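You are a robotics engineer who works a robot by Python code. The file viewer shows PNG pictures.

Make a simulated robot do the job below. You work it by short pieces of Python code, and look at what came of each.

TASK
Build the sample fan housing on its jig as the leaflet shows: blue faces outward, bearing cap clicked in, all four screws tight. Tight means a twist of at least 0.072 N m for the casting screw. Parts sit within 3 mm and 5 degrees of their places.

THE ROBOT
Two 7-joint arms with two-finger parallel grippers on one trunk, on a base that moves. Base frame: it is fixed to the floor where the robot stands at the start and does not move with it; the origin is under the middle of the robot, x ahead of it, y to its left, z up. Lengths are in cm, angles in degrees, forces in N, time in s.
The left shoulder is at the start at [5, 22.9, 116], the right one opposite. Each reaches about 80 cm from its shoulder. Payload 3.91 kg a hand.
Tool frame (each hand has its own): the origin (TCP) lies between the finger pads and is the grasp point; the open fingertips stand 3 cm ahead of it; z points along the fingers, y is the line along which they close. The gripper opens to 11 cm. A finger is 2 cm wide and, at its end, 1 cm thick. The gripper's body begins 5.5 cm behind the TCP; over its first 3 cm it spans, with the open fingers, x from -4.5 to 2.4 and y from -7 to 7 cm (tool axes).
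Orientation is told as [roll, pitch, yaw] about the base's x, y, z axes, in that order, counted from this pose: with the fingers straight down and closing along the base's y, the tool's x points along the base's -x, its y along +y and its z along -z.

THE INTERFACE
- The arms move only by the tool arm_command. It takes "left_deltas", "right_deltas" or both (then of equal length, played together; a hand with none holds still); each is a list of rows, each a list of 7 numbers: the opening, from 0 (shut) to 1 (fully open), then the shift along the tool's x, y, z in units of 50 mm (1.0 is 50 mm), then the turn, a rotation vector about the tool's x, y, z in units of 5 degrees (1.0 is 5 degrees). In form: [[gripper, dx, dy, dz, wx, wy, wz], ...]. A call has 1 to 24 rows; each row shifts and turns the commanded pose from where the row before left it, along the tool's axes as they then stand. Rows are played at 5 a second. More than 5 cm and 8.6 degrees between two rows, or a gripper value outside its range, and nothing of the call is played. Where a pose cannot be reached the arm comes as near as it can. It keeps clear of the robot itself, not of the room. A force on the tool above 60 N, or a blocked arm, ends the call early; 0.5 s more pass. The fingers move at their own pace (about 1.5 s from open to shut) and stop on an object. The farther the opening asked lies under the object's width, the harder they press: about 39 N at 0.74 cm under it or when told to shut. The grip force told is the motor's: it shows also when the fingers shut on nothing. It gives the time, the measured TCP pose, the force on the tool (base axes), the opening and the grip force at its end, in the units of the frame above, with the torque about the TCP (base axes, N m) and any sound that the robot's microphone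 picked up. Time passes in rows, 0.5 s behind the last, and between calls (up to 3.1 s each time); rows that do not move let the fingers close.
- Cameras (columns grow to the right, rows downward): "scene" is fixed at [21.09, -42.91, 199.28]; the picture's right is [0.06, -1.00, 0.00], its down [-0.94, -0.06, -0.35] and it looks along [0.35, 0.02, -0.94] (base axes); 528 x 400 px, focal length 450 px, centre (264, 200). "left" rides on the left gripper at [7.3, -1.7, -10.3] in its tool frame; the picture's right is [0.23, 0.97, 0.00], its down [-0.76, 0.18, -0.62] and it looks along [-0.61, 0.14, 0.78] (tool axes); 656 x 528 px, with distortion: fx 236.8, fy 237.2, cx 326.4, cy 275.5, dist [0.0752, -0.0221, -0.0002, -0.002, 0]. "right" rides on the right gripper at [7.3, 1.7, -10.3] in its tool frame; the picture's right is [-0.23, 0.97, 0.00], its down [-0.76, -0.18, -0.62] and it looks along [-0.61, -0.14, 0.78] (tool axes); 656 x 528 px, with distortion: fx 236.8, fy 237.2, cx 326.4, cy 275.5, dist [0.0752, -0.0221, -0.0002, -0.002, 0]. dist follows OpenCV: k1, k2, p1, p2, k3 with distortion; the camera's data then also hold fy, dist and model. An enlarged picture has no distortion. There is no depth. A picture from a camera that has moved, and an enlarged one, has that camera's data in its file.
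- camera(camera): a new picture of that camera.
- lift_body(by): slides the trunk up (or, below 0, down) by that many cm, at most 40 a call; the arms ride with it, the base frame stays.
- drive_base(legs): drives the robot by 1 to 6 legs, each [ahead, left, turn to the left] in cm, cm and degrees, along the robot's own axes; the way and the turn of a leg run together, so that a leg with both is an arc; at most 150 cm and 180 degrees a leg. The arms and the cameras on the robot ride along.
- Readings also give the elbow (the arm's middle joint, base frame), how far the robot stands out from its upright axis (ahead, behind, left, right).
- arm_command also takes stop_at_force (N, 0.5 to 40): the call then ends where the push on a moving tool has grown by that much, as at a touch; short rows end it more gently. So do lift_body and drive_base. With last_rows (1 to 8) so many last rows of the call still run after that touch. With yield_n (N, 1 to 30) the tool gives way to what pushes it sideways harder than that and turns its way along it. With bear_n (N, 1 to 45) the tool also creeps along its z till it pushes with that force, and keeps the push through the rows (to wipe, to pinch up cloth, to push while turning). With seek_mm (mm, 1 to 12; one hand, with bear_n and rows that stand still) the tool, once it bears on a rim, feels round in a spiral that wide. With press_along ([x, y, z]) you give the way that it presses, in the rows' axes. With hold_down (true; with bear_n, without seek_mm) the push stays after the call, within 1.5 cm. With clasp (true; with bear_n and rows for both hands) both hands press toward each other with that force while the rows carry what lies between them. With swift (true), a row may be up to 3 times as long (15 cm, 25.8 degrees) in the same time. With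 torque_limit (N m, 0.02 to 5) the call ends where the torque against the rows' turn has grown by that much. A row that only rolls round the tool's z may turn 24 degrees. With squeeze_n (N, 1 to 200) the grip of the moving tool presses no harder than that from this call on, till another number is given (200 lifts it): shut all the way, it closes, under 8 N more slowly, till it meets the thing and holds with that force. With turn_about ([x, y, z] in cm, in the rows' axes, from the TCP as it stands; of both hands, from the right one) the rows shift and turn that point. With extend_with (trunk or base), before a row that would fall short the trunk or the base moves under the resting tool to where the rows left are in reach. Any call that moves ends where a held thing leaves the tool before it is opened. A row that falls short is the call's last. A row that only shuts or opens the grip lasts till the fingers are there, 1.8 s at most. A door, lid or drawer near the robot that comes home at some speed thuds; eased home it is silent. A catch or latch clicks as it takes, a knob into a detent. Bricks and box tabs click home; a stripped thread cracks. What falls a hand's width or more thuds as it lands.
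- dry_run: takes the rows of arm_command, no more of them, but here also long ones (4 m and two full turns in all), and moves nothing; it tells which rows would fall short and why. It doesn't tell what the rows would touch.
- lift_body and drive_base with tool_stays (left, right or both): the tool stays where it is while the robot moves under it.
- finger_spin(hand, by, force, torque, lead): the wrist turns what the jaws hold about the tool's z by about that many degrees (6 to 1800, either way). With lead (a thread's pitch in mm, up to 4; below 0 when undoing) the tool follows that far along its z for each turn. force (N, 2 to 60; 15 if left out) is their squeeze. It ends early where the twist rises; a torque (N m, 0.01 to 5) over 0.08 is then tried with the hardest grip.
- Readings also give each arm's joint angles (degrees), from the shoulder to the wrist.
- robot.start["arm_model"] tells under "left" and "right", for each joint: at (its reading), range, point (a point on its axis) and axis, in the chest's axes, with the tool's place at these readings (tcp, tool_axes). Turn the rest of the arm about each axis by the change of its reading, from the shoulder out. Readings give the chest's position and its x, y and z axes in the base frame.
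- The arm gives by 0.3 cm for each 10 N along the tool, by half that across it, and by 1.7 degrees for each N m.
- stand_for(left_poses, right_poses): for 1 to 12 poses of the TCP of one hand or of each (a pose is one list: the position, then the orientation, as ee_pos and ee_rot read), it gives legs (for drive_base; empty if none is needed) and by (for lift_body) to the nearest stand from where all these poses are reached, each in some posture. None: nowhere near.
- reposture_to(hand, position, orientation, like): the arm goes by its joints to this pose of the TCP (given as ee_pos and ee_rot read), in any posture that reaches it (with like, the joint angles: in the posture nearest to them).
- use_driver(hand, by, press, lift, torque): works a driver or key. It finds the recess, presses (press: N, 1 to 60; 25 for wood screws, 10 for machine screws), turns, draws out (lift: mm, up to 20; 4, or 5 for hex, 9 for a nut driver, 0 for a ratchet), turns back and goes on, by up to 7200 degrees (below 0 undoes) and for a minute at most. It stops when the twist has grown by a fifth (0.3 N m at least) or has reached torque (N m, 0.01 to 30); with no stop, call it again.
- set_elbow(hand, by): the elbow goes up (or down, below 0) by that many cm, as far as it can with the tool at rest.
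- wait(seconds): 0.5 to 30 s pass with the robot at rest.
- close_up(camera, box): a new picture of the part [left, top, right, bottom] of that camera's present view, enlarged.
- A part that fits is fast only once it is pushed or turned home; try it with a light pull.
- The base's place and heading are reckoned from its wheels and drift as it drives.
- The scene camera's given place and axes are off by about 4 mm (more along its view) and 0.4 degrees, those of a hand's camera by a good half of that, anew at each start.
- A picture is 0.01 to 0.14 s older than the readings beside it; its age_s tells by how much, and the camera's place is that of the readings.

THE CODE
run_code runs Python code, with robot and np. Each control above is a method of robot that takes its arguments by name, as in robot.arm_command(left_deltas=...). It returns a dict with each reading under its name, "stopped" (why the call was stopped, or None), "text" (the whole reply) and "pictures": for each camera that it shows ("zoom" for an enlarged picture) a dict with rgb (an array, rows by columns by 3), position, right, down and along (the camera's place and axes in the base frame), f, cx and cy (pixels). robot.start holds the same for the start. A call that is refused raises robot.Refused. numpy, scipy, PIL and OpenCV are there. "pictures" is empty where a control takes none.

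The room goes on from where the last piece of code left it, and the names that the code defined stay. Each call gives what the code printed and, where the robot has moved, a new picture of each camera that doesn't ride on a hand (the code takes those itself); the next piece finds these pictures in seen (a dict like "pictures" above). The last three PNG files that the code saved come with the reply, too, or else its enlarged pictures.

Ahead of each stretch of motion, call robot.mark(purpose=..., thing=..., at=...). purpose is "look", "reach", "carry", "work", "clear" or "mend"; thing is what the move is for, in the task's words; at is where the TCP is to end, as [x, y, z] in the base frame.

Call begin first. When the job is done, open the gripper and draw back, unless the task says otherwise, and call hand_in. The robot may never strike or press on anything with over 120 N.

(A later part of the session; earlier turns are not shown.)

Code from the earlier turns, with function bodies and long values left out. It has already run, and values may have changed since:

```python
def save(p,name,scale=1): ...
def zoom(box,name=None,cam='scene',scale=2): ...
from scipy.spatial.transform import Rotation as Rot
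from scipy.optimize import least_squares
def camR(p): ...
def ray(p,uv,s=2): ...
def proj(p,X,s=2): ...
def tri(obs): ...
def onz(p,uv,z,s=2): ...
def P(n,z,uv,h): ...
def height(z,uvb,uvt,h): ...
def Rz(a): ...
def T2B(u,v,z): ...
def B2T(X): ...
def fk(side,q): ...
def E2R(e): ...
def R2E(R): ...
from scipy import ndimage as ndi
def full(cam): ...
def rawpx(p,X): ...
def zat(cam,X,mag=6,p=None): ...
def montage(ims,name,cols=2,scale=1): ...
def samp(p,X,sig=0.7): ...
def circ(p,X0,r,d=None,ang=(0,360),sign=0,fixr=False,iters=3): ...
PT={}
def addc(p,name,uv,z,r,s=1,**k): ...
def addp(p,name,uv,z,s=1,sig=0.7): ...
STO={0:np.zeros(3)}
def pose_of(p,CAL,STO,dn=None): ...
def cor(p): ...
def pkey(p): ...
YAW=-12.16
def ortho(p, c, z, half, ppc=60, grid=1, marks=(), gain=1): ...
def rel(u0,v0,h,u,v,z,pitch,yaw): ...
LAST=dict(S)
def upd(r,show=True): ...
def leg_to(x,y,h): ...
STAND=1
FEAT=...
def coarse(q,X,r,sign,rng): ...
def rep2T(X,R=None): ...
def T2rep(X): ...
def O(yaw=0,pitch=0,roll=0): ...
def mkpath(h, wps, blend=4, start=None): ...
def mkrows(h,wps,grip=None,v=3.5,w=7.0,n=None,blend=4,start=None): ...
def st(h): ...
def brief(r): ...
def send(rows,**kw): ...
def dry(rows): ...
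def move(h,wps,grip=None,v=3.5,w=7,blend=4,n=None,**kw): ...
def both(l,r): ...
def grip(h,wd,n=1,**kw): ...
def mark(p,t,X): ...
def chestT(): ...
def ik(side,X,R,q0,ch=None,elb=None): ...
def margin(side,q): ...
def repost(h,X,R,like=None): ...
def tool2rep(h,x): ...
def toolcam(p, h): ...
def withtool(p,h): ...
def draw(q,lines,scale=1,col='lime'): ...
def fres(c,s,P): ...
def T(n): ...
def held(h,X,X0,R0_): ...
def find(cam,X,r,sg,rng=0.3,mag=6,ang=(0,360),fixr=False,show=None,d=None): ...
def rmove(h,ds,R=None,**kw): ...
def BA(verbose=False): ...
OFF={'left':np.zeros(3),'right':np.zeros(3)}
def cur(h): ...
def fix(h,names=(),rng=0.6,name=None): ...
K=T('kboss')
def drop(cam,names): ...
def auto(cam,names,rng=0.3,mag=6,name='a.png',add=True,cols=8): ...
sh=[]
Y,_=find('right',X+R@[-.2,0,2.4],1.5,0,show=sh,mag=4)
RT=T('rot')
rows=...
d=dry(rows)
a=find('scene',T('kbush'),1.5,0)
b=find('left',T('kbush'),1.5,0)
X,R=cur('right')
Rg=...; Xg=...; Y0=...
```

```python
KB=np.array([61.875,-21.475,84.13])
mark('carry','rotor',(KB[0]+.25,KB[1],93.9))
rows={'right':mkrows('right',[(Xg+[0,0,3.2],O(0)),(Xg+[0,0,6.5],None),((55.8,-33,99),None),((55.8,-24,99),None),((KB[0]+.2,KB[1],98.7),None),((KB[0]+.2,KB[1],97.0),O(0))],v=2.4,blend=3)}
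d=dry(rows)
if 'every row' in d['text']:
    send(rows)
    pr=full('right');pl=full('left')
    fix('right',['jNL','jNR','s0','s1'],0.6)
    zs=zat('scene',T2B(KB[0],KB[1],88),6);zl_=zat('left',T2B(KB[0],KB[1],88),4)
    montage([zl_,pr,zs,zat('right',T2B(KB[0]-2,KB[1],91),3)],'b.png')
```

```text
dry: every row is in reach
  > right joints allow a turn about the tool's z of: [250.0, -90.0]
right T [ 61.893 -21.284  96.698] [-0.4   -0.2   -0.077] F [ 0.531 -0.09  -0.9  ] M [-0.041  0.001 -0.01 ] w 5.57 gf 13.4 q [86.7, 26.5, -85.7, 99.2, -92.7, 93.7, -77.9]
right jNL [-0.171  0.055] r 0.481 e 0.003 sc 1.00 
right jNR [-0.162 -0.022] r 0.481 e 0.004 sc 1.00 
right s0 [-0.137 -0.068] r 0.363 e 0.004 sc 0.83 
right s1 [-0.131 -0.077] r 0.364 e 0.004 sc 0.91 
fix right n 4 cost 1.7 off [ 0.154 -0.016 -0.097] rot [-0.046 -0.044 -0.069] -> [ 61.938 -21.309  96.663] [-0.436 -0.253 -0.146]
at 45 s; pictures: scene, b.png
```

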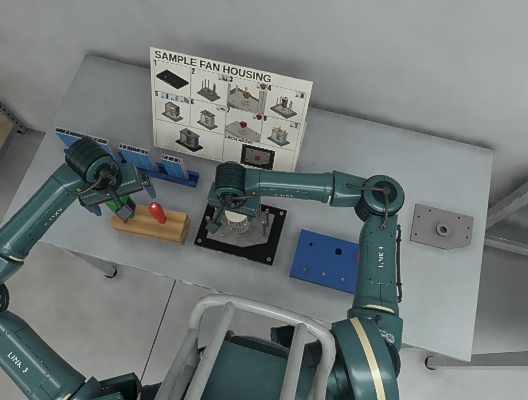

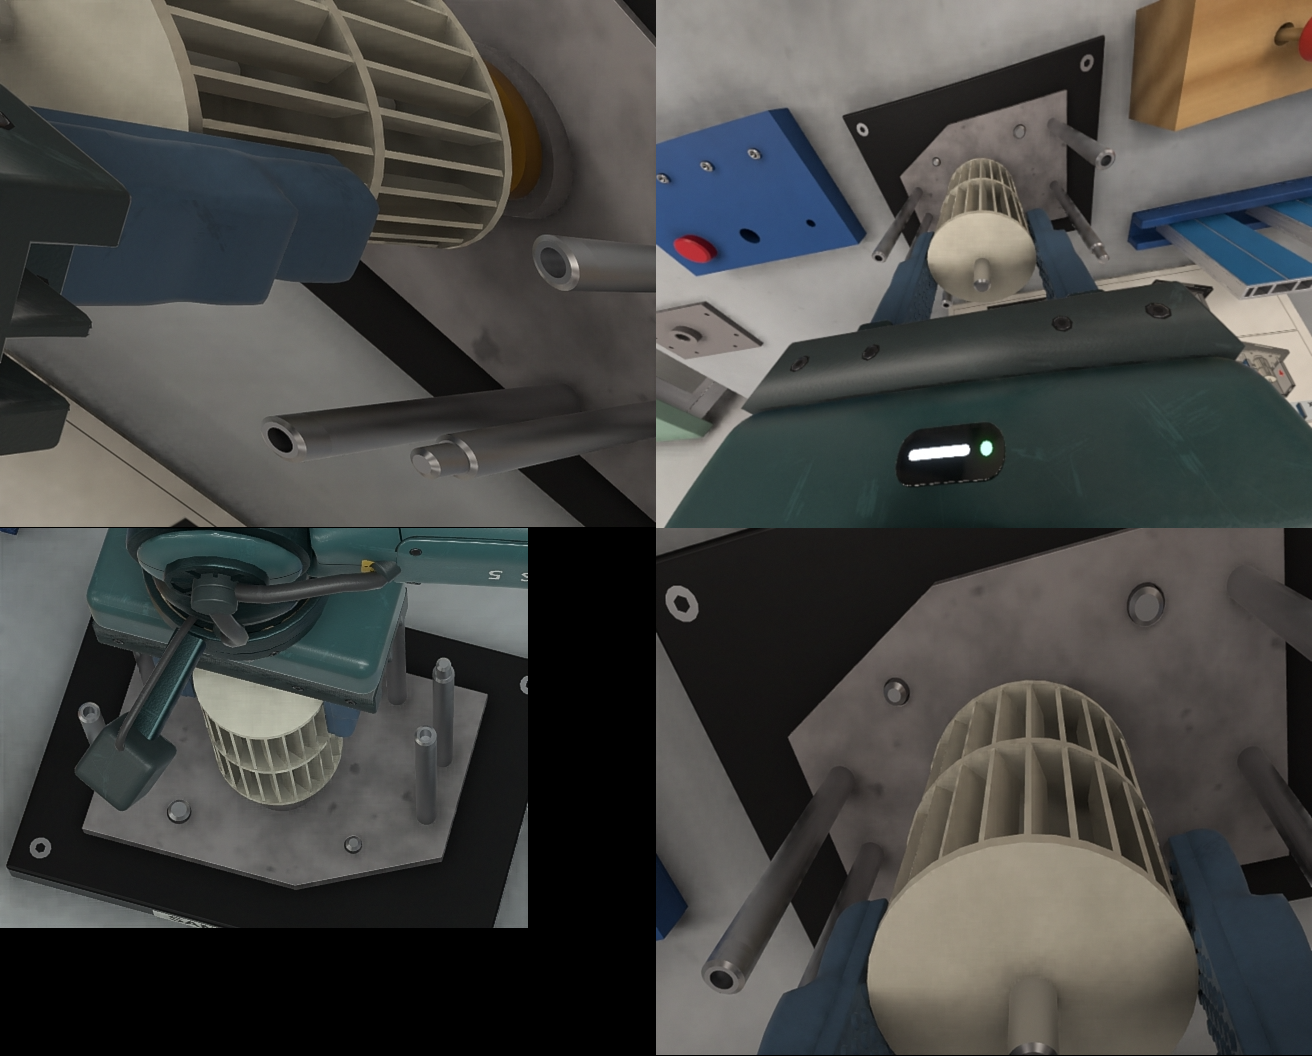

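```python
def edgefit(views,model,x0,prior,rngs=(0.25,0.12,0.06,0.05),name=None,scale=1):
    # views: (corrected pic, key, sign); model(x,key)->(points,outward dirs) in bench axes; edges are sought along the picture normal
    x=np.array(x0,float);Q=Rz(YAW).T
    for rg in rngs:
        E=[]
        for q,key,sg in views:
            Pn,Tn,Nn=model(x,key);uv=proj(q,Pn@Q,1);t=proj(q,(Pn+0.01*Tn)@Q,1)-uv;t/=np.linalg.norm(t,axis=1)[:,None];n=np.stack([t[:,1],-t[:,0]],-1)
            n*=np.sign(((proj(q,(Pn+0.01*Nn)@Q,1)-uv)*n).sum(1))[:,None]
            ppc=q['f']/((Pn@Q-q['position'])@q['along']).mean();ss=np.linspace(-1,1,61)*max(rg*ppc,2)
            if '_f0.7' not in q: samp(q,Pn@Q)
            W=uv[:,None]+ss[None,:,None]*n[:,None];I=np.stack([ndi.map_coordinates(q['_f0.7'][...,c],[W[...,1],W[...,0]],order=1,mode='nearest') for c in range(3)],-1)
            G=np.gradient(ndi.gaussian_filter1d(I,0.5/(ss[1]-ss[0]),axis=1),axis=1);g=np.linalg.norm(G,axis=-1) if sg==0 else sg*G.sum(-1)
            k=g.argmax(1);H,Wd=q['rgb'].shape[:2];ok=(k>0)&(k<60)&(uv[:,0]>3)&(uv[:,1]>3)&(uv[:,0]<Wd-4)&(uv[:,1]<H-4)
            E.append((q,key,uv+ss[k][:,None]*n,n,ok,ppc))
        def f(y): return np.concatenate([(((proj(q,model(y,key)[0]@Q,1)-e)*n).sum(1))[ok]/0.6 for q,key,e,n,ok,ppc in E]+[(y-x0)/np.array(prior)])
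        s=least_squares(f,x,loss='cauchy',f_scale=1.5);x=s.x
    print('edgefit',x,'sd',3*np.sqrt(np.diag(np.linalg.pinv(s.jac.T@s.jac))),'med px',[round(float(np.median(np.abs(((proj(q,model(x,key)[0]@Q,1)-e)*n).sum(1))[ok])),2) if ok.any() else None for q,key,e,n,ok,ppc in E])
    if name:
        qs={}
        for q,key,sg in views: qs.setdefault(id(q),(q,[]))[1].append(model(x,key)[0]@Q)
        montage([draw(q,l) for q,l in qs.values()],name,min(3,len(qs)) if len(qs)!=4 else 2,scale)
    return x
def arc(C,r,a0,a1,n=50):
    th=np.radians(np.linspace(a0,a1,n));D=np.stack([np.cos(th),np.sin(th),0*th],-1);return np.array(C)+r*D,np.stack([-D[:,1],D[:,0],0*th],-1),D
fix('left',['jFL','jNL'])
qs_=cor(zs);ql=cor(zl_);qr=cor(zat('right',T2B(KB[0]-1,KB[1],92.5),3))
X,R=cur('right');b0=held('right',np.array([62.45,-40.93,82.6]),Xg,Rg);t0=held('right',Y0,Xg,Rg);print(b0,t0)
top=edgefit([(qs_,(110,250),-1),(ql,(120,170),-1),(qr,(-180,180),-1)],lambda x,k:arc(x[:3],x[3],*k),[*t0,2.82],[.3,.3,.3,.03])
bot=edgefit([(qs_,(125,235),-1),(ql,(50,150),-1),(qr,(120,215),-1)],lambda x,k:arc(x[:3],top[3],*k),b0,[.3,.3,.3],name='a.png',scale=.75)
print(bot-KB,top[:3]-bot)
```

```text
left jFL [ 0.073 -0.037] r 0.480 e 0.004 sc 1.00 
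left jNL [ 0.075 -0.033] r 0.478 e 0.003 sc 1.00 
fix left n 2 cost 0.1 off [-0.073  0.032  0.014] rot [0.009 0.013 0.013] -> [ 53.97    0.832 110.044] [ 0.114 -0.192 35.135]
[ 61.748 -21.443  87.074] [ 61.684 -21.341  96.69 ]
edgefit [ 61.839 -21.438  96.646   2.899] sd [0.027 0.019 0.031 0.013] med px [0.54, 0.49, 1.44]
edgefit [ 61.885 -21.575  87.205] sd [0.013 0.019 0.054] med px [0.27, 1.05, 0.36]
[ 0.01  -0.1    3.075] [-0.046  0.137  9.441]
at 45 s; pictures: a.png
```

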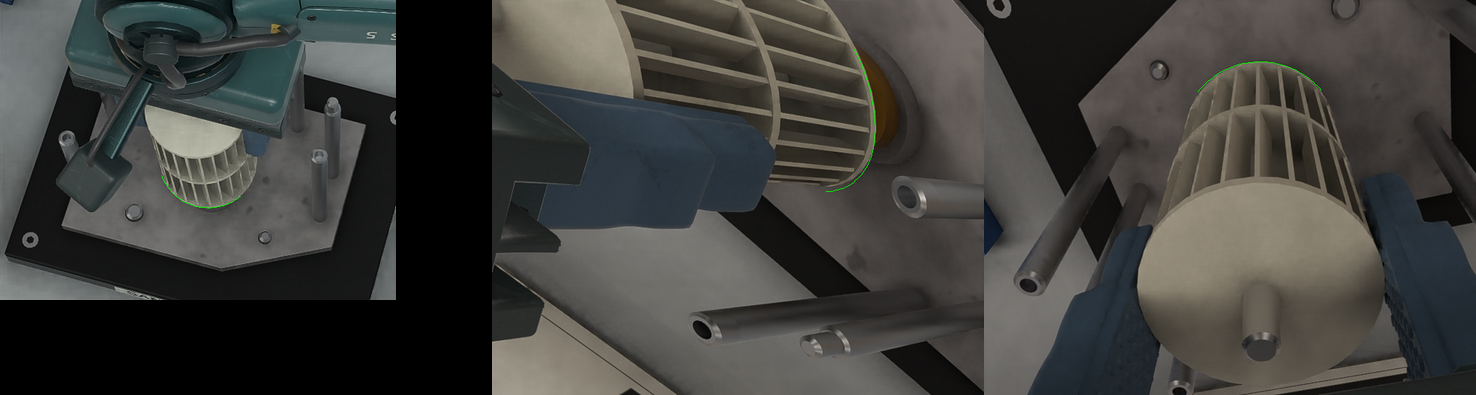

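```python
top=edgefit([(qs_,(120,240,1),-1),(ql,(120,170,1),-1),(qr,(110,230,1),-1),(qr,(-100,70,0),-1)],lambda x,k:arc(x[:3]-np.array([0,0,k[2]*x[4]]),x[3],*k[:2]),[*t0,2.82,0.16],[.3,.3,.3,.01,.05])
bot=edgefit([(qs_,(125,235),-1),(ql,(50,150),-1),(qr,(120,215),-1)],lambda x,k:arc(x[:3],top[3],*k),b0,[.3,.3,.3])
print(bot-KB,top[:3]-bot)
```

```text
edgefit [ 61.74  -21.436  96.937   2.811   0.323] sd [0.027 0.01  0.052 0.022 0.055] med px [0.57, 0.13, 0.27, 0.87]
edgefit [ 61.807 -21.56   87.125] sd [0.009 0.013 0.035] med px [0.34, 0.53, 0.14]
[-0.068 -0.085  2.995] [-0.067  0.124  9.813]
at 45 s; pictures: none, as the robot has not moved
```

```python
r=rmove('right',[(.06,0.0,-.6),(.06,0.0,-3.05)],R=Rot.from_euler('x',0.6,degrees=True).as_matrix(),v=0.35,stop_at_force=4.5)
fix('right',['jNL','jNR','s0','s1'],0.6)
save(full('right'),'a.png')
```

```text
> right joints allow a turn about the tool's z of: [250.0, -90.0]
right T [ 62.294 -21.398  93.733] [ 0.2    0.    -0.077] F [-0.14   0.174  0.2  ] M [-0.027 -0.016 -0.01 ] w 5.57 gf 13.6 q [83.7, 27.0, -87.4, 98.9, -95.7, 90.6, -78.6]
right jNL [-0.109  0.053] r 0.481 e 0.003 sc 1.00 
right jNR [-0.114 -0.071] r 0.483 e 0.003 sc 1.00 
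right s0 [-0.093 -0.163] r 0.366 e 0.003 sc 0.89 
right s1 [-0.095 -0.199] r 0.366 e 0.004 sc 0.95 
fix right n 4 cost 1.7 off [ 0.104 -0.011 -0.141] rot [ 0.022 -0.052 -0.028] -> [ 62.244 -21.392  93.689] [ 0.233 -0.046 -0.105]
at 48 s; pictures: scene, a.png
```

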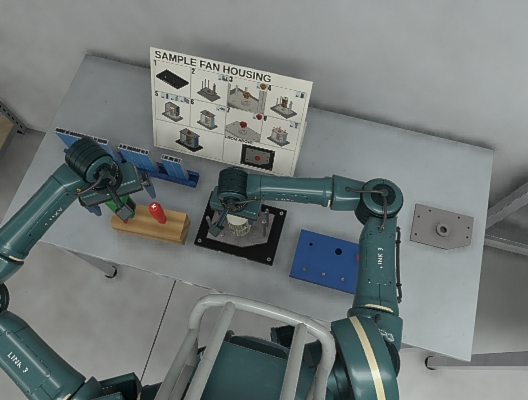

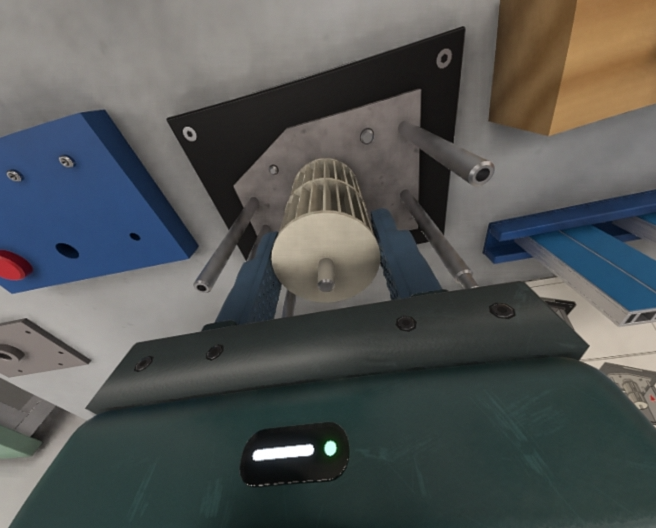

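```python
X,R=cur('right')
mark('clear','rotor',(65.5,-36,110))
r=grip('right',7.2)
X,R=cur('right')
r=move('right',[(X+[0,0,9],R),((65.5,-36,110),O(45))],grip=5.4,v=3,blend=3)
print(LAST['robot x, y, heading'],rep2T([*LAST['robot x, y, heading'][:2],0]))
st_=(22,-25,0)
for n,a in dict(lid=(76.3,-74.7,84,0,-30),lid2=(62,-21.5,99,0,-30),cap=(62.4,-55,85.6,0,0)).items():
    print(n,robot.stand_for(right_poses=[rel(*st_,*a)])['text'].replace('\n',' '))
for n,a in dict(l1=(72.2,25,94,0,90),lup=(72.2,25,110,0,90),p1=(66.7,-21.5,110,0,-90),p2=(66.7,-21.5,95,0,-90),p3=(63,-28.3,110,0,180),p4=(63,-28.3,95,0,180)).items():
    print(n,robot.stand_for(left_poses=[rel(*st_,*a)])['text'].replace('\n',' '))
save(zat('scene',T2B(62,-21.5,90),5),'a.png',1.6)
```

```text
> left_mean force: [0.04, 0.35, -0.04]
  > right_mean force: [0.01, 0.02, -0.18]
  > right joints allow a turn about the tool's z of: [250.0, -90.0]
right T [ 62.244 -21.392  93.689] [ 0.233 -0.046 -0.105] F [-0.063  0.293  0.9  ] M [ 0.002 -0.01  -0.01 ] w 7.16 gf 0.0 q [83.7, 27.0, -87.4, 98.9, -95.7, 90.5, -78.6]
  > right joints allow a turn about the tool's z of: [310.0, -40.0]
right T [ 65.285 -35.968 109.959] [-0.2    0.    44.723] F [ 0.14  -0.174 -0.9  ] M [-0.014  0.017 -0.03 ] w 5.57 gf 0.2 q [103.6, 52.1, -81.9, 111.6, -75.1, 104.2, -133.3]
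[11.69, -39.8, 17.8] [ 19.781 -36.705   0.   ]
lid legs: [] by: 0.0
lid2 legs: [[15.0, 15.0, 0.0]] by: 0.0
cap legs: [] by: 0.0
l1 legs: [[15.0, 30.0, 0.0]] by: 0.0
lup legs: [[22.5, 30.0, 0.0]] by: 0.0
p1 legs: [] by: 0.0
p2 legs: [] by: 0.0
p3 legs: [] by: 0.0
p4 legs: [] by: 0.0
at 51 s; pictures: scene, a.png
```

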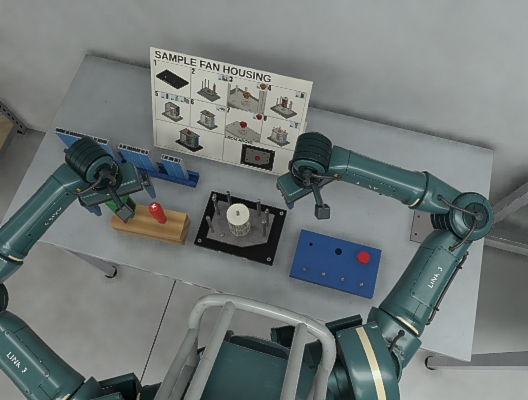

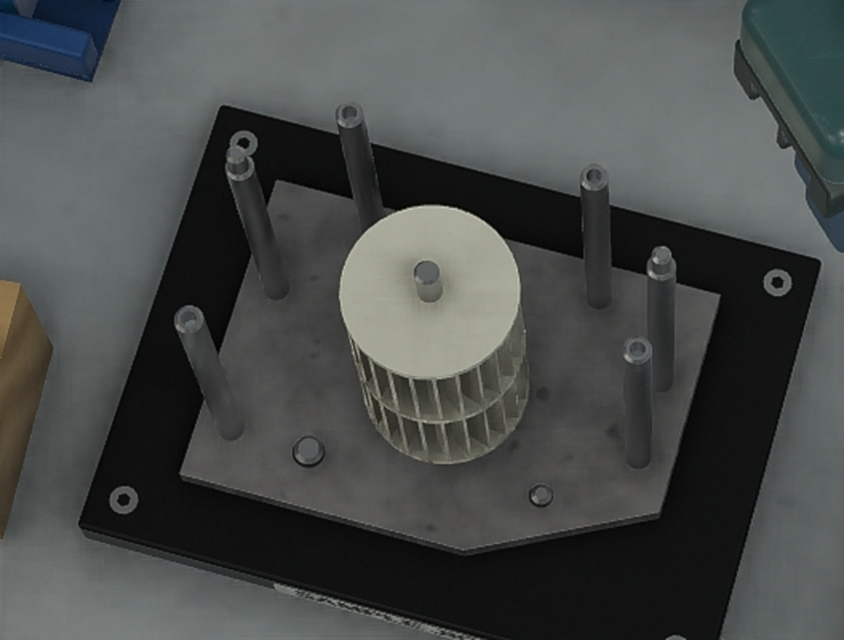

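```python
def rel(u0,v0,h,u,v,z,pitch,yaw):
    x,y,hd=LAST['robot x, y, heading'];X=Rz(hd-h)@np.array([u-u0,v-v0,z])+[x,y,0];return X.tolist()+[0,pitch,yaw-h+hd]
for n,a in dict(lid=(76.3,-74.7,84,0,-30),lid2=(62,-21.5,99,0,-30),cap=(62.4,-55,85.6,0,0)).items():
    print(n,robot.stand_for(right_poses=[rel(*st_,*a)])['text'].replace('\n',' '))
for n,a in dict(l1=(72.2,25,94,0,90),lup=(72.2,25,110,0,90),p1=(66.7,-21.5,110,0,-90),p2=(66.7,-21.5,95,0,-90),p3=(63,-28.3,110,0,180),p4=(63,-28.3,95,0,180)).items():
    print(n,robot.stand_for(left_poses=[rel(*st_,*a)])['text'].replace('\n',' '))
fix('left',['jFL','jNL']);fix('right',['jNL','jNR','jFR','s0'])
def tri3(X,r,sg,cams=('scene','left','right'),show=None,**k):
    import io,contextlib
    with contextlib.redirect_stdout(io.StringIO()): ob=[find(c,np.array(X,float),r,sg,show=show,**k)[1] for c in cams]
    Y,e=tri(ob);print('tri',B2T(Y),e);return B2T(Y)
sh=[];POST={}
tri3([61.9,-21.45,93.85],2.82,-1,show=sh,mag=3.5)
for n in ('LF','BL'):POST[n]=tri3(T('k'+n),.243,1,show=sh,rng=.15)
for n in ('BR','RF'):POST[n]=tri3(T('k'+n),.243,1,('scene','right'),show=sh,rng=.15)
montage(sh,'a.png',7,.8)
```

```text
lid legs: [[0.0, -7.5, 0.0], [0.0, 0.0, 15.0]] by: -10.0
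lid2 legs: [] by: 0.0
cap legs: [] by: 0.0
l1 legs: [[7.5, 7.5, 0.0]] by: 0.0
lup legs: [[7.5, 7.5, 0.0]] by: 0.0
p1 legs: [] by: 0.0
p2 legs: [] by: 0.0
p3 legs: [] by: 0.0
p4 legs: [] by: 0.0
left jFL [ 0.075 -0.041] r 0.482 e 0.005 sc 1.00 
left jNL [ 0.076 -0.034] r 0.479 e 0.004 sc 1.00 
fix left n 2 cost 0.1 off [-0.073  0.032  0.01 ] rot [0.01  0.015 0.02 ] -> [ 53.97    0.832 110.05 ] [ 0.115 -0.29  35.143]
right jNL [0.149 0.038] r 0.484 e 0.005 sc 1.00 
right jNR [0.144 0.018] r 0.481 e 0.004 sc 1.00 
right jFR [0.177 0.013] r 0.484 e 0.005 sc 1.00 
right s0 [ 0.169 -0.058] r 0.364 e 0.003 sc 1.00 
fix right n 4 cost 7.5 off [-0.164 -0.005 -0.105] rot [ 0.044 -0.017 -0.02 ] -> [ 65.017 -35.962 109.995] [-0.172 -0.038 44.703]
tri [ 61.928 -21.512  93.911] [0.02  0.013 0.009]
tri [ 58.996 -14.667  94.271] [0.017 0.011 0.009]
tri [ 66.78  -17.458  94.278] [0.015 0.008 0.011]
tri [ 66.793 -25.43   94.368] [0.019 0.019]
tri [ 61.695 -28.221  94.223] [0.008 0.008]
at 51 s; pictures: scene, a.png
```

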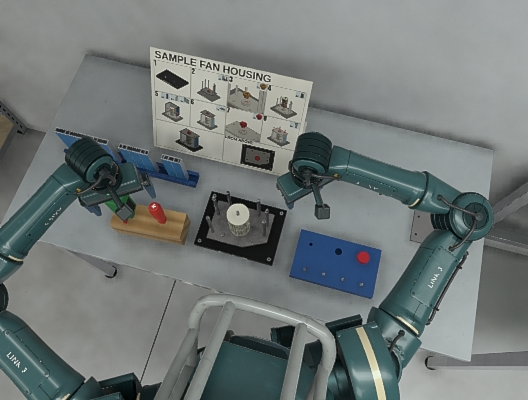

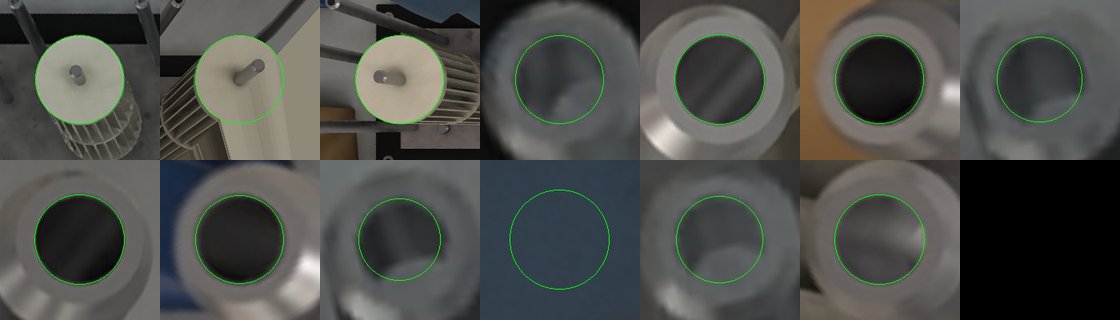

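```python
ch=(np.array([22.5,-25.5,116.]),np.eye(3));ok=True
ql_=LAST['left_joint angles']
for X,y in [((72.2,0,94),90),((63,-28.3,95),180),((72.2,10,94),90),((61.6,-14.7,95),0),((72.2,25,94),90),((72.2,25,110),90),((68,0,110),180),((66.8,-21.4,110),270),((66.8,-21.4,95),270)]:
    ql_=ik('left',X,O(y),ql_,ch,elb=(X[2]+19-116)/2+1);print(X,y,ql_.round(),margin('left',ql_))
qr_=LAST['right_joint angles']
for X,y in [((76.3,-74.7,84),-50),((62,-21.5,99),-50),((62.4,-55,85.6),0)]:
    qr_=ik('right',X,O(y),qr_,ch,elb=(X[2]+19-116)/2);print(X,y,qr_.round(),margin('right',qr_))
def drive_to(u,v,h):
    global STAND
    A=T2rep((u,v,0));lg=leg_to(A[0],A[1],YAW+h-STO[STAND][2]);print(lg)
    r=robot.drive_base(legs=[lg]);brief(r);STO[STAND+1]=STO[STAND].copy();STAND+=1
    for k in OFF: OFF[k]=np.zeros(3)
    print('robot',rep2T([*LAST['robot x, y, heading'][:2],0]),LAST['robot x, y, heading']);st('left');st('right')
mark('reach','side panels',(71,-10,110))
drive_to(22.5,-25.2,0)
pr=full('right');pl=full('left');montage([pl,pr],'b.png')
```

```text
(72.2, 0, 94) 90 [ 89.  49. -94.  93. -91.  85. -46.] (29, 6)
(63, -28.3, 95) 180 [ 90.  11. -94.  96. -90.  86.  85.] (28, 6)
(72.2, 10, 94) 90 [ 89.  59. -94.  88. -90.  85. -61.] (29, 6)
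(61.6, -14.7, 95) 0 [  90.   36.  -94.  115.  -91.   86. -102.] (28, 6)
(72.2, 25, 94) 90 [ 89.  65. -94.  69. -89.  85. -87.] (29, 6)
(72.2, 25, 110) 90 [ 119.   60. -111.   63.  -80.  100.  -89.] (15, 6)
(68, 0, 110) 180 [112.  52. -95.  99. -75. 100.  48.] (15, 6)
(66.8, -21.4, 110) 270 [104.  20. -85.  91. -76. 100. 163.] (8, 7)
(66.8, -21.4, 95) 270 [ 90.  22. -94.  97. -90.  86. 165.] (7, 7)
(76.3, -74.7, 84) -50 [  71.   52.  -81.   50.  -95.   78. -132.] (37, 6)
(62, -21.5, 99) -50 [ 92.   9. -88.  96. -88.  92. -43.] (23, 6)
(62.4, -55, 85.6) 0 [  67.   65.  -84.  112. -105.   80. -132.] (31, 4)
[5.632580274763576, 10.544878047000381, -29.62263562218001]
robot [ 22.214 -25.489   0.   ] [16.37, -29.32, -11.8]
left T [ 70.98   -9.386 110.12 ] [0.1   0.    5.623] F [-0.006 -0.922  0.1  ] M [-0.01  -0.002  0.02 ] w 11.01 gf 0.1 q [107.4, 35.5, -91.2, 90.0, -75.9, 98.8, -118.9]
right T [ 62.623 -46.873 109.97 ] [-0.3    0.    15.223] F [ 0.538 -0.6    0.   ] M [-0.03   0.045  0.02 ] w 5.57 gf 0.0 q [103.6, 52.0, -81.9, 111.7, -75.1, 104.3, -133.1]
at 53 s; pictures: scene, b.png
```

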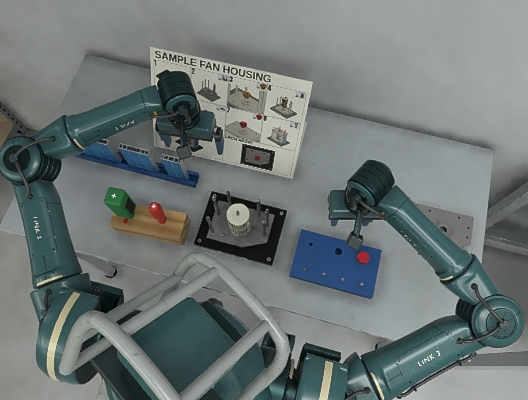

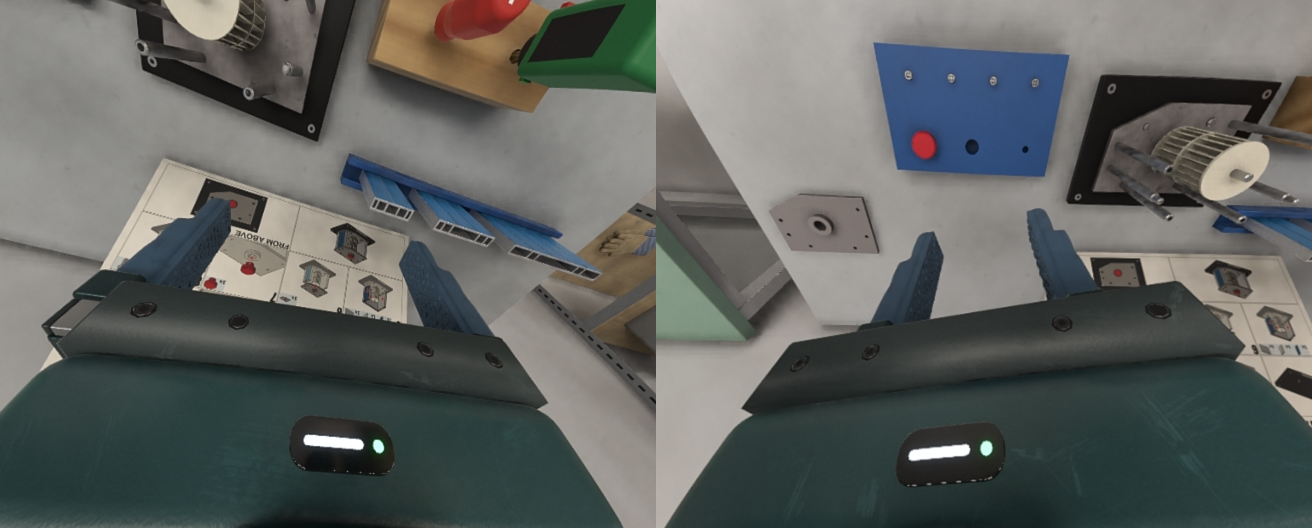

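```python
auto('left',['jFL','jFR'],1.0,name=None);auto('right',['jNL','jNR','jFR','s0','s1','s2','s3','lLF','lRF','lBR','lLB'],1.0,name=None)
BA();fix('left');fix('right')
PAN={'S':dict(c=[72.2,-0.15,93],L=5.3,p=1.25),'M':dict(c=[72.2,10.25,93],L=8.3,p=2.6),'L':dict(c=[72.2,25,93],L=15,p=4.0)}
def seg(A,B,N,n=30):
    A,B=np.array(A,float),np.array(B,float);t=np.linspace(0,1,n)[:,None];d=(B-A)/np.linalg.norm(B-A);return A+t*(B-A),np.tile(d,(n,1)),np.tile(np.array(N,float),(n,1))
ims=[];PV={}
for k,p in PAN.items():
    a=cor(zat('scene',T2B(*p['c']),6,cor(full('scene'))));b=cor(zat('left',T2B(*p['c']),6 if k!='L' else 5,cor(full('left'))));PV[k]=(a,b)
    if k!='L':ims+=[ortho(a,p['c'],93,(1.6,5),65),ortho(b,p['c'],93,(1.6,5),65)]
montage(ims,'a.png')
z=zoom([265,215,415,325],None,'left');save(z['rgb'][::-1,::-1].copy(),'b.png',1.6)
```

```text
left jFL [ 0.038 -0.256] r 0.479 e 0.005 sc 1.00 
left jFR [ 0.005 -0.199] r 0.477 e 0.005 sc 0.96 
right jNL [0.103 0.162] r 0.482 e 0.007 sc 1.00 
right jNR [0.063 0.071] r 0.483 e 0.005 sc 1.00 
right jFR [0.144 0.047] r 0.486 e 0.005 sc 1.00 
right s0 [ 0.066 -0.047] r 0.365 e 0.003 sc 1.00 
right s1 [ 0.055 -0.066] r 0.365 e 0.002 sc 1.00 
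right s2 [ 0.046 -0.089] r 0.365 e 0.003 sc 1.00 
right s3 [ 0.036 -0.104] r 0.366 e 0.003 sc 1.00 
right lLF [ 0.098 -0.168] r 0.324 e 0.007 sc 1.00 
right lRF [ 0.075 -0.243] r 0.320 e 0.010 sc 1.00 
right lBR [ 0.119 -0.242] r 0.320 e 0.010 sc 1.00 
right lLB [ 0.128 -0.17 ] r 0.341 e 0.007 sc 1.00 
cost 46.24070433607532 261
scene [-0.358 -0.058  0.208  0.012  0.017  0.317] [0.152 0.159 0.15  0.059 0.064 0.098]
left [ 0.094 -0.009  0.097  0.045 -0.117  0.076] [0.025 0.04  0.104 0.09  0.079 0.057]
right [-0.24   0.039  0.092 -0.106 -0.098  0.003] [0.019 0.038 0.102 0.064 0.059 0.05 ]
stand 1 [-0.048 -0.478 -0.339] [0.127 0.123 0.098]
stand 2 [-0.109 -0.321 -0.238] [0.169 0.167 0.13 ]
  out right rot [-0.181  1.187]
fix left n 2 cost 0.3 off [0.016 0.083 0.121] rot [ 0.003 -0.009  0.004] -> [ 70.878  -9.115 110.241] [ 0.104 -0.008  5.726]
fix right n 11 cost 1.7 off [-0.02  -0.085 -0.184] rot [ 0.003  0.049 -0.009] -> [ 62.55  -46.785 109.786] [-0.294  0.049 15.313]
at 53 s; pictures: a.png, b.png
```

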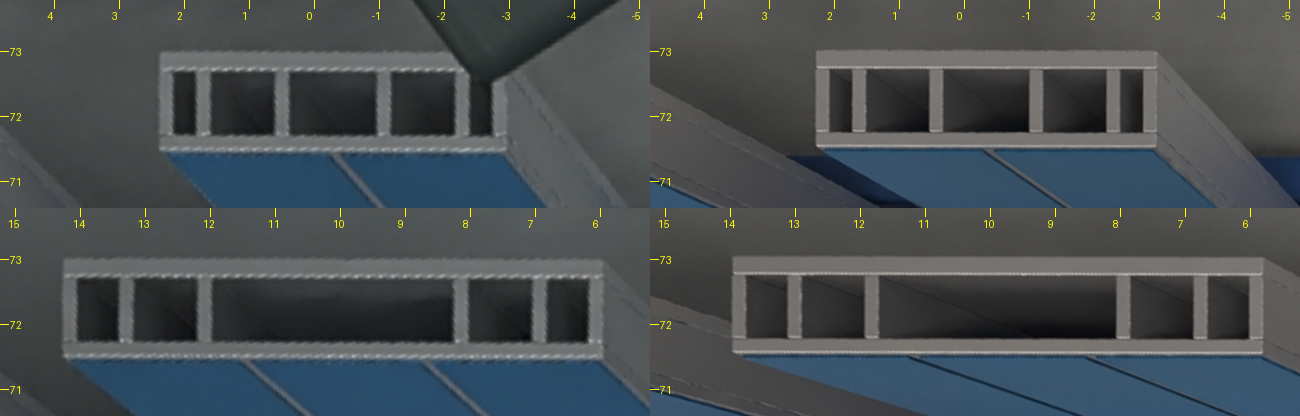

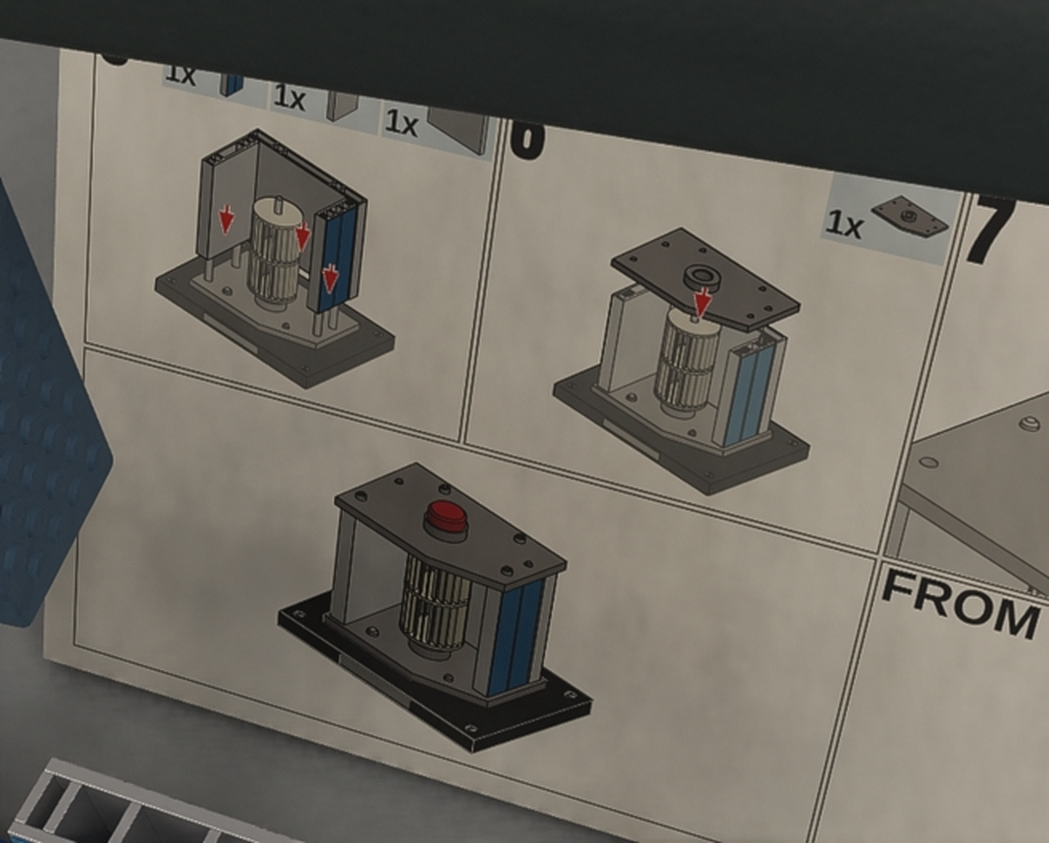

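```python
PAN['S'].update(c=[72.5,-0.04,92.3],L=5.35,p=1.4);PAN['M'].update(c=[72.5,10.43,92.3],L=8.33);PAN['L'].update(c=[72.5,25.3,92.3],L=15.1)
mark('reach','short side panel',PAN['S']['c'])
rows={'left':mkrows('left',[((72.5,-0.04,102),O(85)),((72.5,-0.04,96.5),O(90))],grip=3.4,v=2.5,w=7.5)}
d=dry(rows)
def topmodel(x,k):
    # x: centre of the top (3), yaw, length, thickness
    Rr=Rz(x[3]);a,b=x[5]/2,x[4]/2
    A,B,N={'f':((a,-b*.95,0),(a,b*.95,0),(1,0,0)),'n':((-a,-b*.95,0),(-a,b*.95,0),(-1,0,0)),'l':((-a*.85,b,0),(a*.85,b,0),(0,1,0)),'r':((-a*.85,-b,0),(a*.85,-b,0),(0,-1,0))}[k]
    return seg(x[:3]+Rr@A,x[:3]+Rr@B,Rr@N)
if 'every row' in d['text']:
    send(rows);pl=full('left');save(pl,'b.png')
    q=cor(zat('left',T2B(*PAN['S']['c']),4));X,R=cur('left')
    ortho(q,PAN['S']['c'],92.3,(1.6,5),100,marks=[(X[0],X[1],.1)]).save('a.png')
```

```text
dry: every row is in reach
  > left joints allow a turn about the tool's z of: [120.0, -220.0]
left T [72.407  0.151 96.441] [ 0.    -0.1   89.922] F [0.523 0.42  0.6  ] M [-0.01  -0.002  0.01 ] w 3.34 gf 0.1 q [97.1, 47.3, -101.4, 91.8, -85.5, 83.8, -46.3]
at 56 s; pictures: scene, b.png, a.png
```

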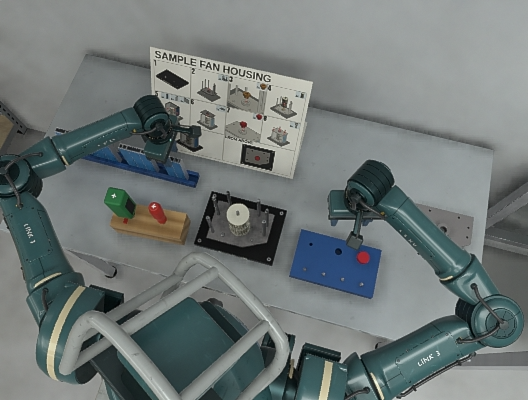

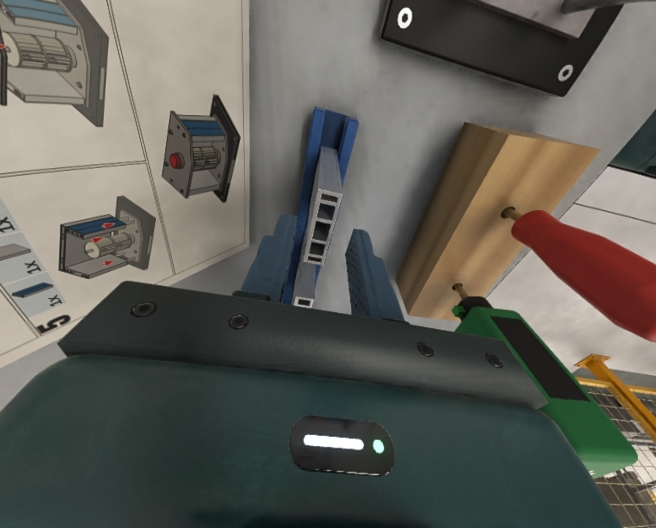

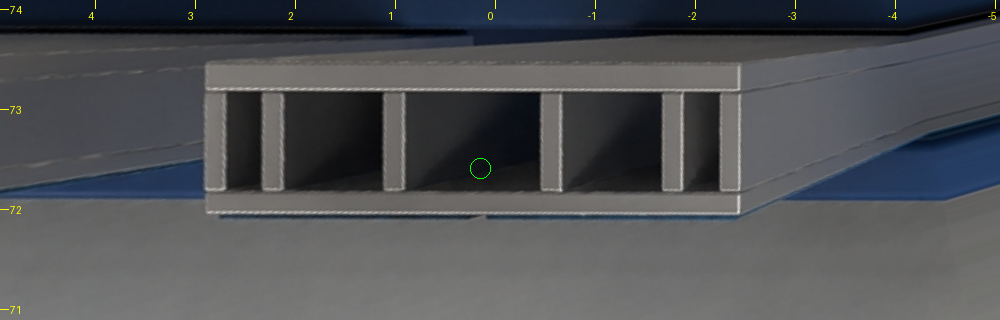

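```python
fix('left',['jFL','jNL'],0.6)
l2drv=zat('left',T2B(56.3,6.2,93),4)
r=rmove('left',[(.28,.06,-1.2),(.28,.06,-4.15)],v=1.3)
r=grip('left',0,squeeze_n=30)
fix('left',['jFL','jNL'],0.6)
def panmodel(x,k):
    # x: centre of the top(3), roll, pitch, yaw (of the panel, blue toward -x), length, thickness, height; k: two corners as signs, the outward way, the span
    Rr=Rot.from_euler('xy',x[3:5],degrees=True).as_matrix()@Rz(x[5]);s=np.array([x[7]/2,x[6]/2,-x[8]])
    A,B=np.array(k[0])*s,np.array(k[1])*s;t0,t1=k[3] if len(k)>3 else (.06,.94)
    return seg(x[:3]+Rr@(A+t0*(B-A)),x[:3]+Rr@(A+t1*(B-A)),Rr@np.array(k[2],float))
def boxlines(x):
    L=[]
    for z in (0,1): 
        c=[(1,1,z),(1,-1,z),(-1,-1,z),(-1,1,z),(1,1,z)]
        L+=[panmodel(x,(c[i],c[i+1],(1,0,0),(0,1)))[0][[0,-1]]@Rz(YAW).T for i in range(4)]
    L+=[panmodel(x,((a,b,0),(a,b,1),(1,0,0),(0,1)))[0][[0,-1]]@Rz(YAW).T for a in (1,-1) for b in (1,-1)]
    return L
Xg,Rg=cur('left');x0=np.array([Xg[0],-0.04,92.3,0,0,0,5.36,1.5,11.9])
q=cor(zat('left',T2B(72.5,-1.5,90),3));draw(q,boxlines(x0),1.5).save('a.png')
```

```text
left jFL [0.254 0.332] r 0.476 e 0.003 sc 1.00 
left jNL [0.309 0.337] r 0.476 e 0.003 sc 1.00 
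fix left n 2 cost 1.8 off [-0.23  -0.306  0.082] rot [-0.034  0.042  0.014] -> [72.161 -0.238 96.402] [ 0.034 -0.058 89.936]
  > left joints allow a turn about the tool's z of: [120.0, -220.0]
left T [72.542 -0.249 92.322] [ 0.    -0.1   89.922] F [-0.51  -0.008 -0.1  ] M [-0.027 -0.016  0.03 ] w 3.34 gf 0.1 q [94.0, 46.0, -104.5, 89.9, -87.2, 78.6, -46.9]
  > left_mean force: [-1.16, 0.35, 0.37]
  > right_mean force: [0.22, -0.05, -0.09]
  > left joints allow a turn about the tool's z of: [120.0, -220.0]
left T [72.509 -0.338 92.282] [ 0.1    0.    89.722] F [-1.857 -0.4   -0.2  ] M [0.037 0.254 0.02 ] w 1.58 gf 24.0 q [94.0, 46.2, -104.4, 90.0, -87.0, 78.6, -47.0]
jFL outside
left jNL [0.337 0.342] r 0.473 e 0.003 sc 1.00 
fix left n 1 cost 1.7 off [-0.157 -0.287  0.182] rot [-0.028  0.044  0.024] -> [72.582 -0.32  92.382] [ 0.137  0.037 89.746]
at 59 s; pictures: scene, a.png
```

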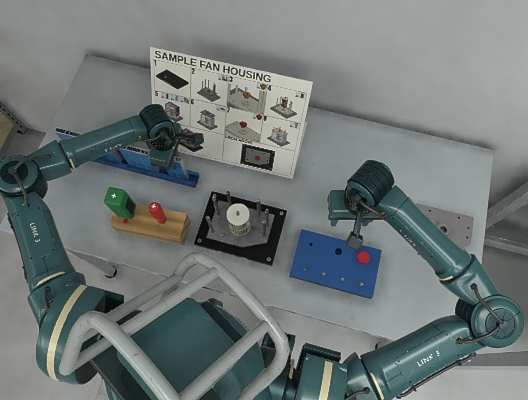

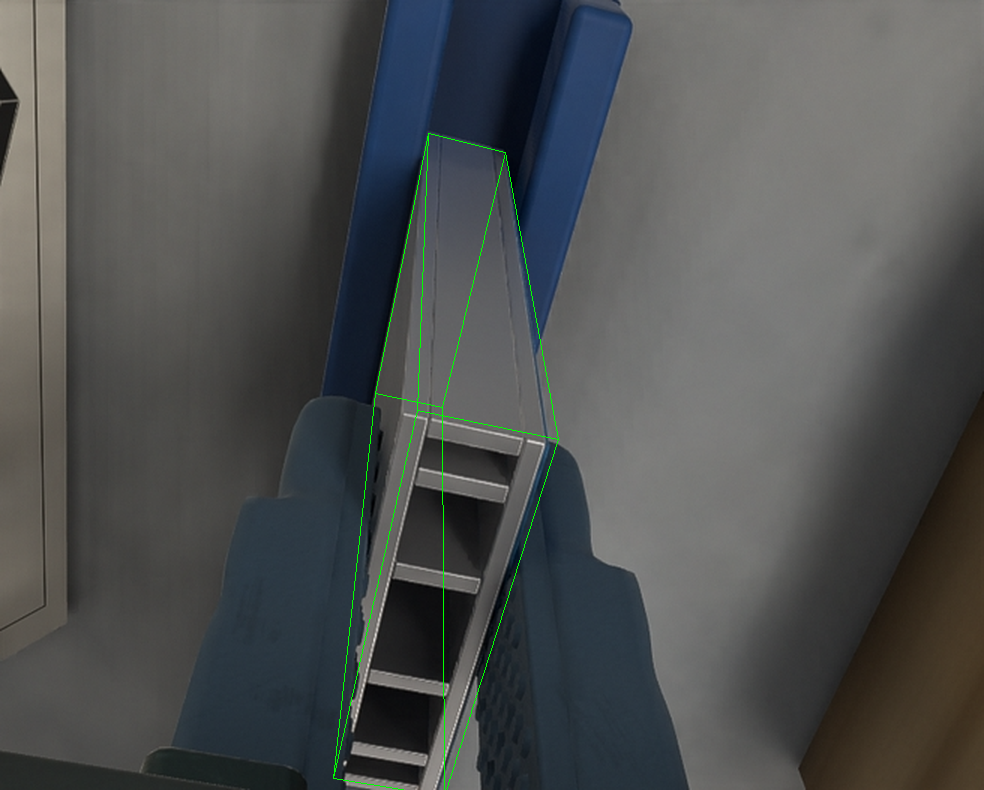

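```python
POST['RB']=POST['RF']+[2.8,0,0];POST['LB']=POST['LF']+[5.2,0.01,0]
for k in POST:POST[k][2]=94.28
TG=(POST['RF']+POST['RB'])/2
mark('carry','short side panel',(TG[0]+.3,TG[1],94.3))
rows={'left':mkrows('left',[(Xg+[0,0,5],O(90)),((Xg[0],Xg[1]-1,110),None),((TG[0]+.3,TG[1],110),O(180)),((TG[0]+.3,TG[1],108.1),O(180))],v=3.0,blend=6)}
d=dry(rows)
if 'every row' in d['text']:
    send(rows);pl=full('left');pr=full('right')
    fix('left',['jNL','jNR','jFR','jFL','s0'],0.6);fix('right',['jNR','jFR','s0','s3','lLF'],0.4)
    zs=cor(zat('scene',T2B(TG[0],TG[1],97),6));zr_=cor(zat('right',T2B(TG[0],TG[1],98),4));zl_=cor(zat('left',T2B(TG[0]+1.5,TG[1],105),3))
    montage([pr,zs,zr_,zl_],'a.png')
```

```text
dry: every row is in reach
  > left joints allow a turn about the tool's z of: [250.0, -130.0]
left T [ 63.382 -28.243 108.022] [  -0.1      0.2   -179.878] F [ 0.391  0.084 -1.9  ] M [0.   0.   0.01] w 1.58 gf 23.6 q [114.3, 9.6, -99.2, 90.9, -66.4, 85.1, 78.4]
left jNL [-0.24   0.311] r 0.454 e 0.016 sc 0.28 BAD
left jNR [ 0.679 -0.452] r 0.519 e 0.025 sc 0.09 BAD
left jFR [-0.236  0.38 ] r 0.478 e 0.004 sc 1.00 
left jFL [-0.236  0.333] r 0.477 e 0.004 sc 1.00 
left s0 [-0.192  0.398] r 0.365 e 0.005 sc 1.00 
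fix left n 3 cost 2.1 off [ 0.217 -0.337  0.089] rot [-0.066 -0.036 -0.011] -> [ 63.755 -28.292 107.929] [  -0.043    0.25  -179.889]
right jNR [0.042 0.167] r 0.482 e 0.005 sc 1.00 
right jFR [0.115 0.171] r 0.483 e 0.005 sc 1.00 
right s0 [0.04  0.109] r 0.365 e 0.002 sc 1.00 
right s3 [0.043 0.042] r 0.367 e 0.003 sc 1.00 
right lLF [ 0.135 -0.018] r 0.322 e 0.006 sc 1.00 
fix right n 5 cost 0.8 off [-0.018 -0.071 -0.195] rot [-0.017  0.052 -0.009] -> [ 62.536 -46.743 109.795] [-0.314  0.053 15.312]
at 63 s; pictures: scene, a.png
```

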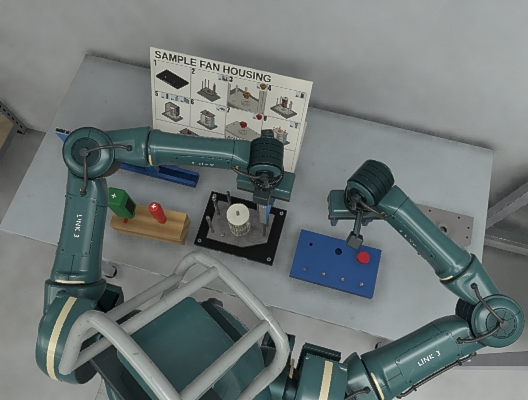

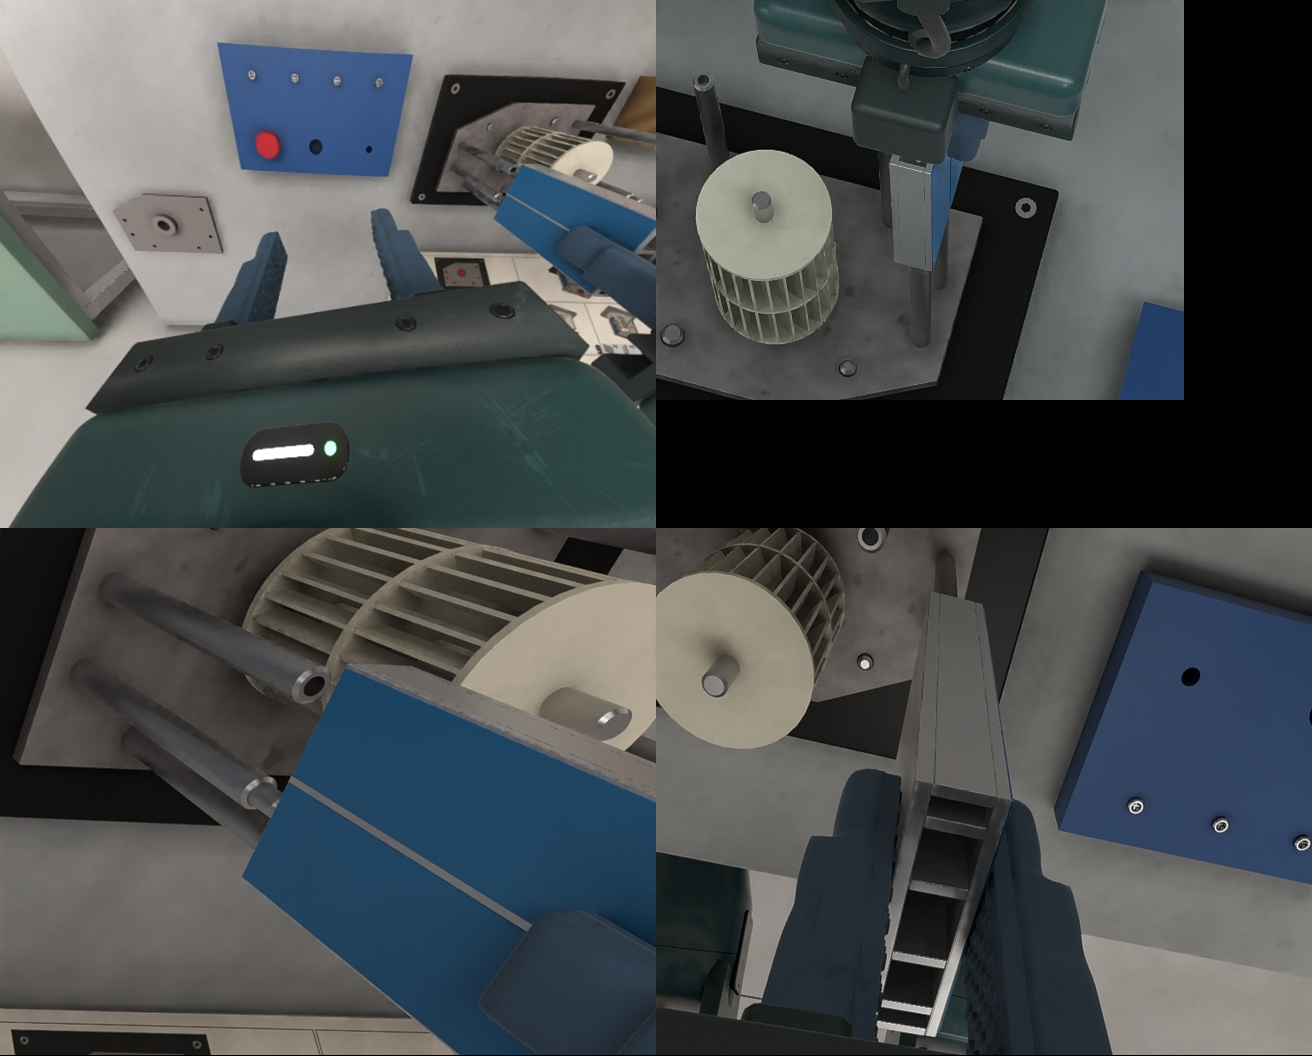

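```python
def Eend(y,z,sp=(.12,.88)): return ((1,y,z),(-1,y,z),(0,y,0),sp)
def Evert(x,y,sp=(.05,.95)): return ((x,y,0),(x,y,1),(x,y,0),sp)
def Elong(x,z,sp=(.06,.94)): return ((x,1,z),(x,-1,z),(x,0,0),sp)
def panrep(x,tg,yaw):
    Rr=Rot.from_euler('xy',x[3:5],degrees=True).as_matrix()@Rz(x[5]);b=x[:3]+Rr@[0,0,-x[8]]
    print('bottom',b,'err',b[:2]-tg[:2],'top err',x[:2]-tg[:2],'roll,pitch,yaw err',x[3],x[4],x[5]-yaw);return b,Rr
X,R=cur('left');x0=np.array([X[0]-.28,X[1],X[2]-.08,0,0,90,5.36,1.5,11.9])
V=[(zs,Eend(1,1),0),(zs,Eend(1,0),0),(zs,Evert(1,1),0),(zs,Evert(-1,1),0),(zs,Elong(-1.04,1,(.05,.5)),0),
   (zr_,Elong(-1.04,1),0),(zr_,Evert(-1.04,-.99,(.65,.97)),0),(zr_,Evert(-1.04,.98,(.5,.97)),0),
   (zl_,Eend(-1,1),0),(zl_,Eend(-1,0),0),(zl_,Evert(-1.04,-1),0),(zl_,Elong(1,0,(.3,.95)),0),(zl_,Elong(1,1,(.3,.95)),0)]
xp=edgefit(V,panmodel,x0,[.3,.3,.3,1,1,1,.02,.01,.1],name='a.png',scale=.75)
b,Rr=panrep(xp,TG,90)
find('right',POST['RF'],.243,1,rng=.15);find('left',POST['BR'],.243,1,rng=.15);find('scene',POST['BL'],.243,1,rng=.15)
```

```text
edgefit [ 63.385 -28.124 108.227  -0.126   0.051  90.32    5.363   1.504  12.198] sd [0.008 0.008 0.028 0.061 0.055 0.174 0.016 0.01  0.03 ] med px [0.17, 0.23, 0.91, 0.23, 1.0, 0.23, 0.97, 0.87, 0.44, 0.14, 0.51, 0.66, 0.1]
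bottom [ 63.374 -28.151  96.029] err [0.279 0.071] top err [0.29  0.098] roll,pitch,yaw err -0.12593658285490214 0.05050683801453681 0.32021356864866846
find right [ 61.658 -28.181  94.28 ] d [-0.038  0.041] r 0.242 e 0.002
find left [ 66.719 -25.439  94.28 ] d [-0.074 -0.008] r 0.244 e 0.002
find scene [ 66.749 -17.432  94.28 ] d [-0.031  0.026] r 0.233 e 0.008
at 63 s; pictures: a.png
```

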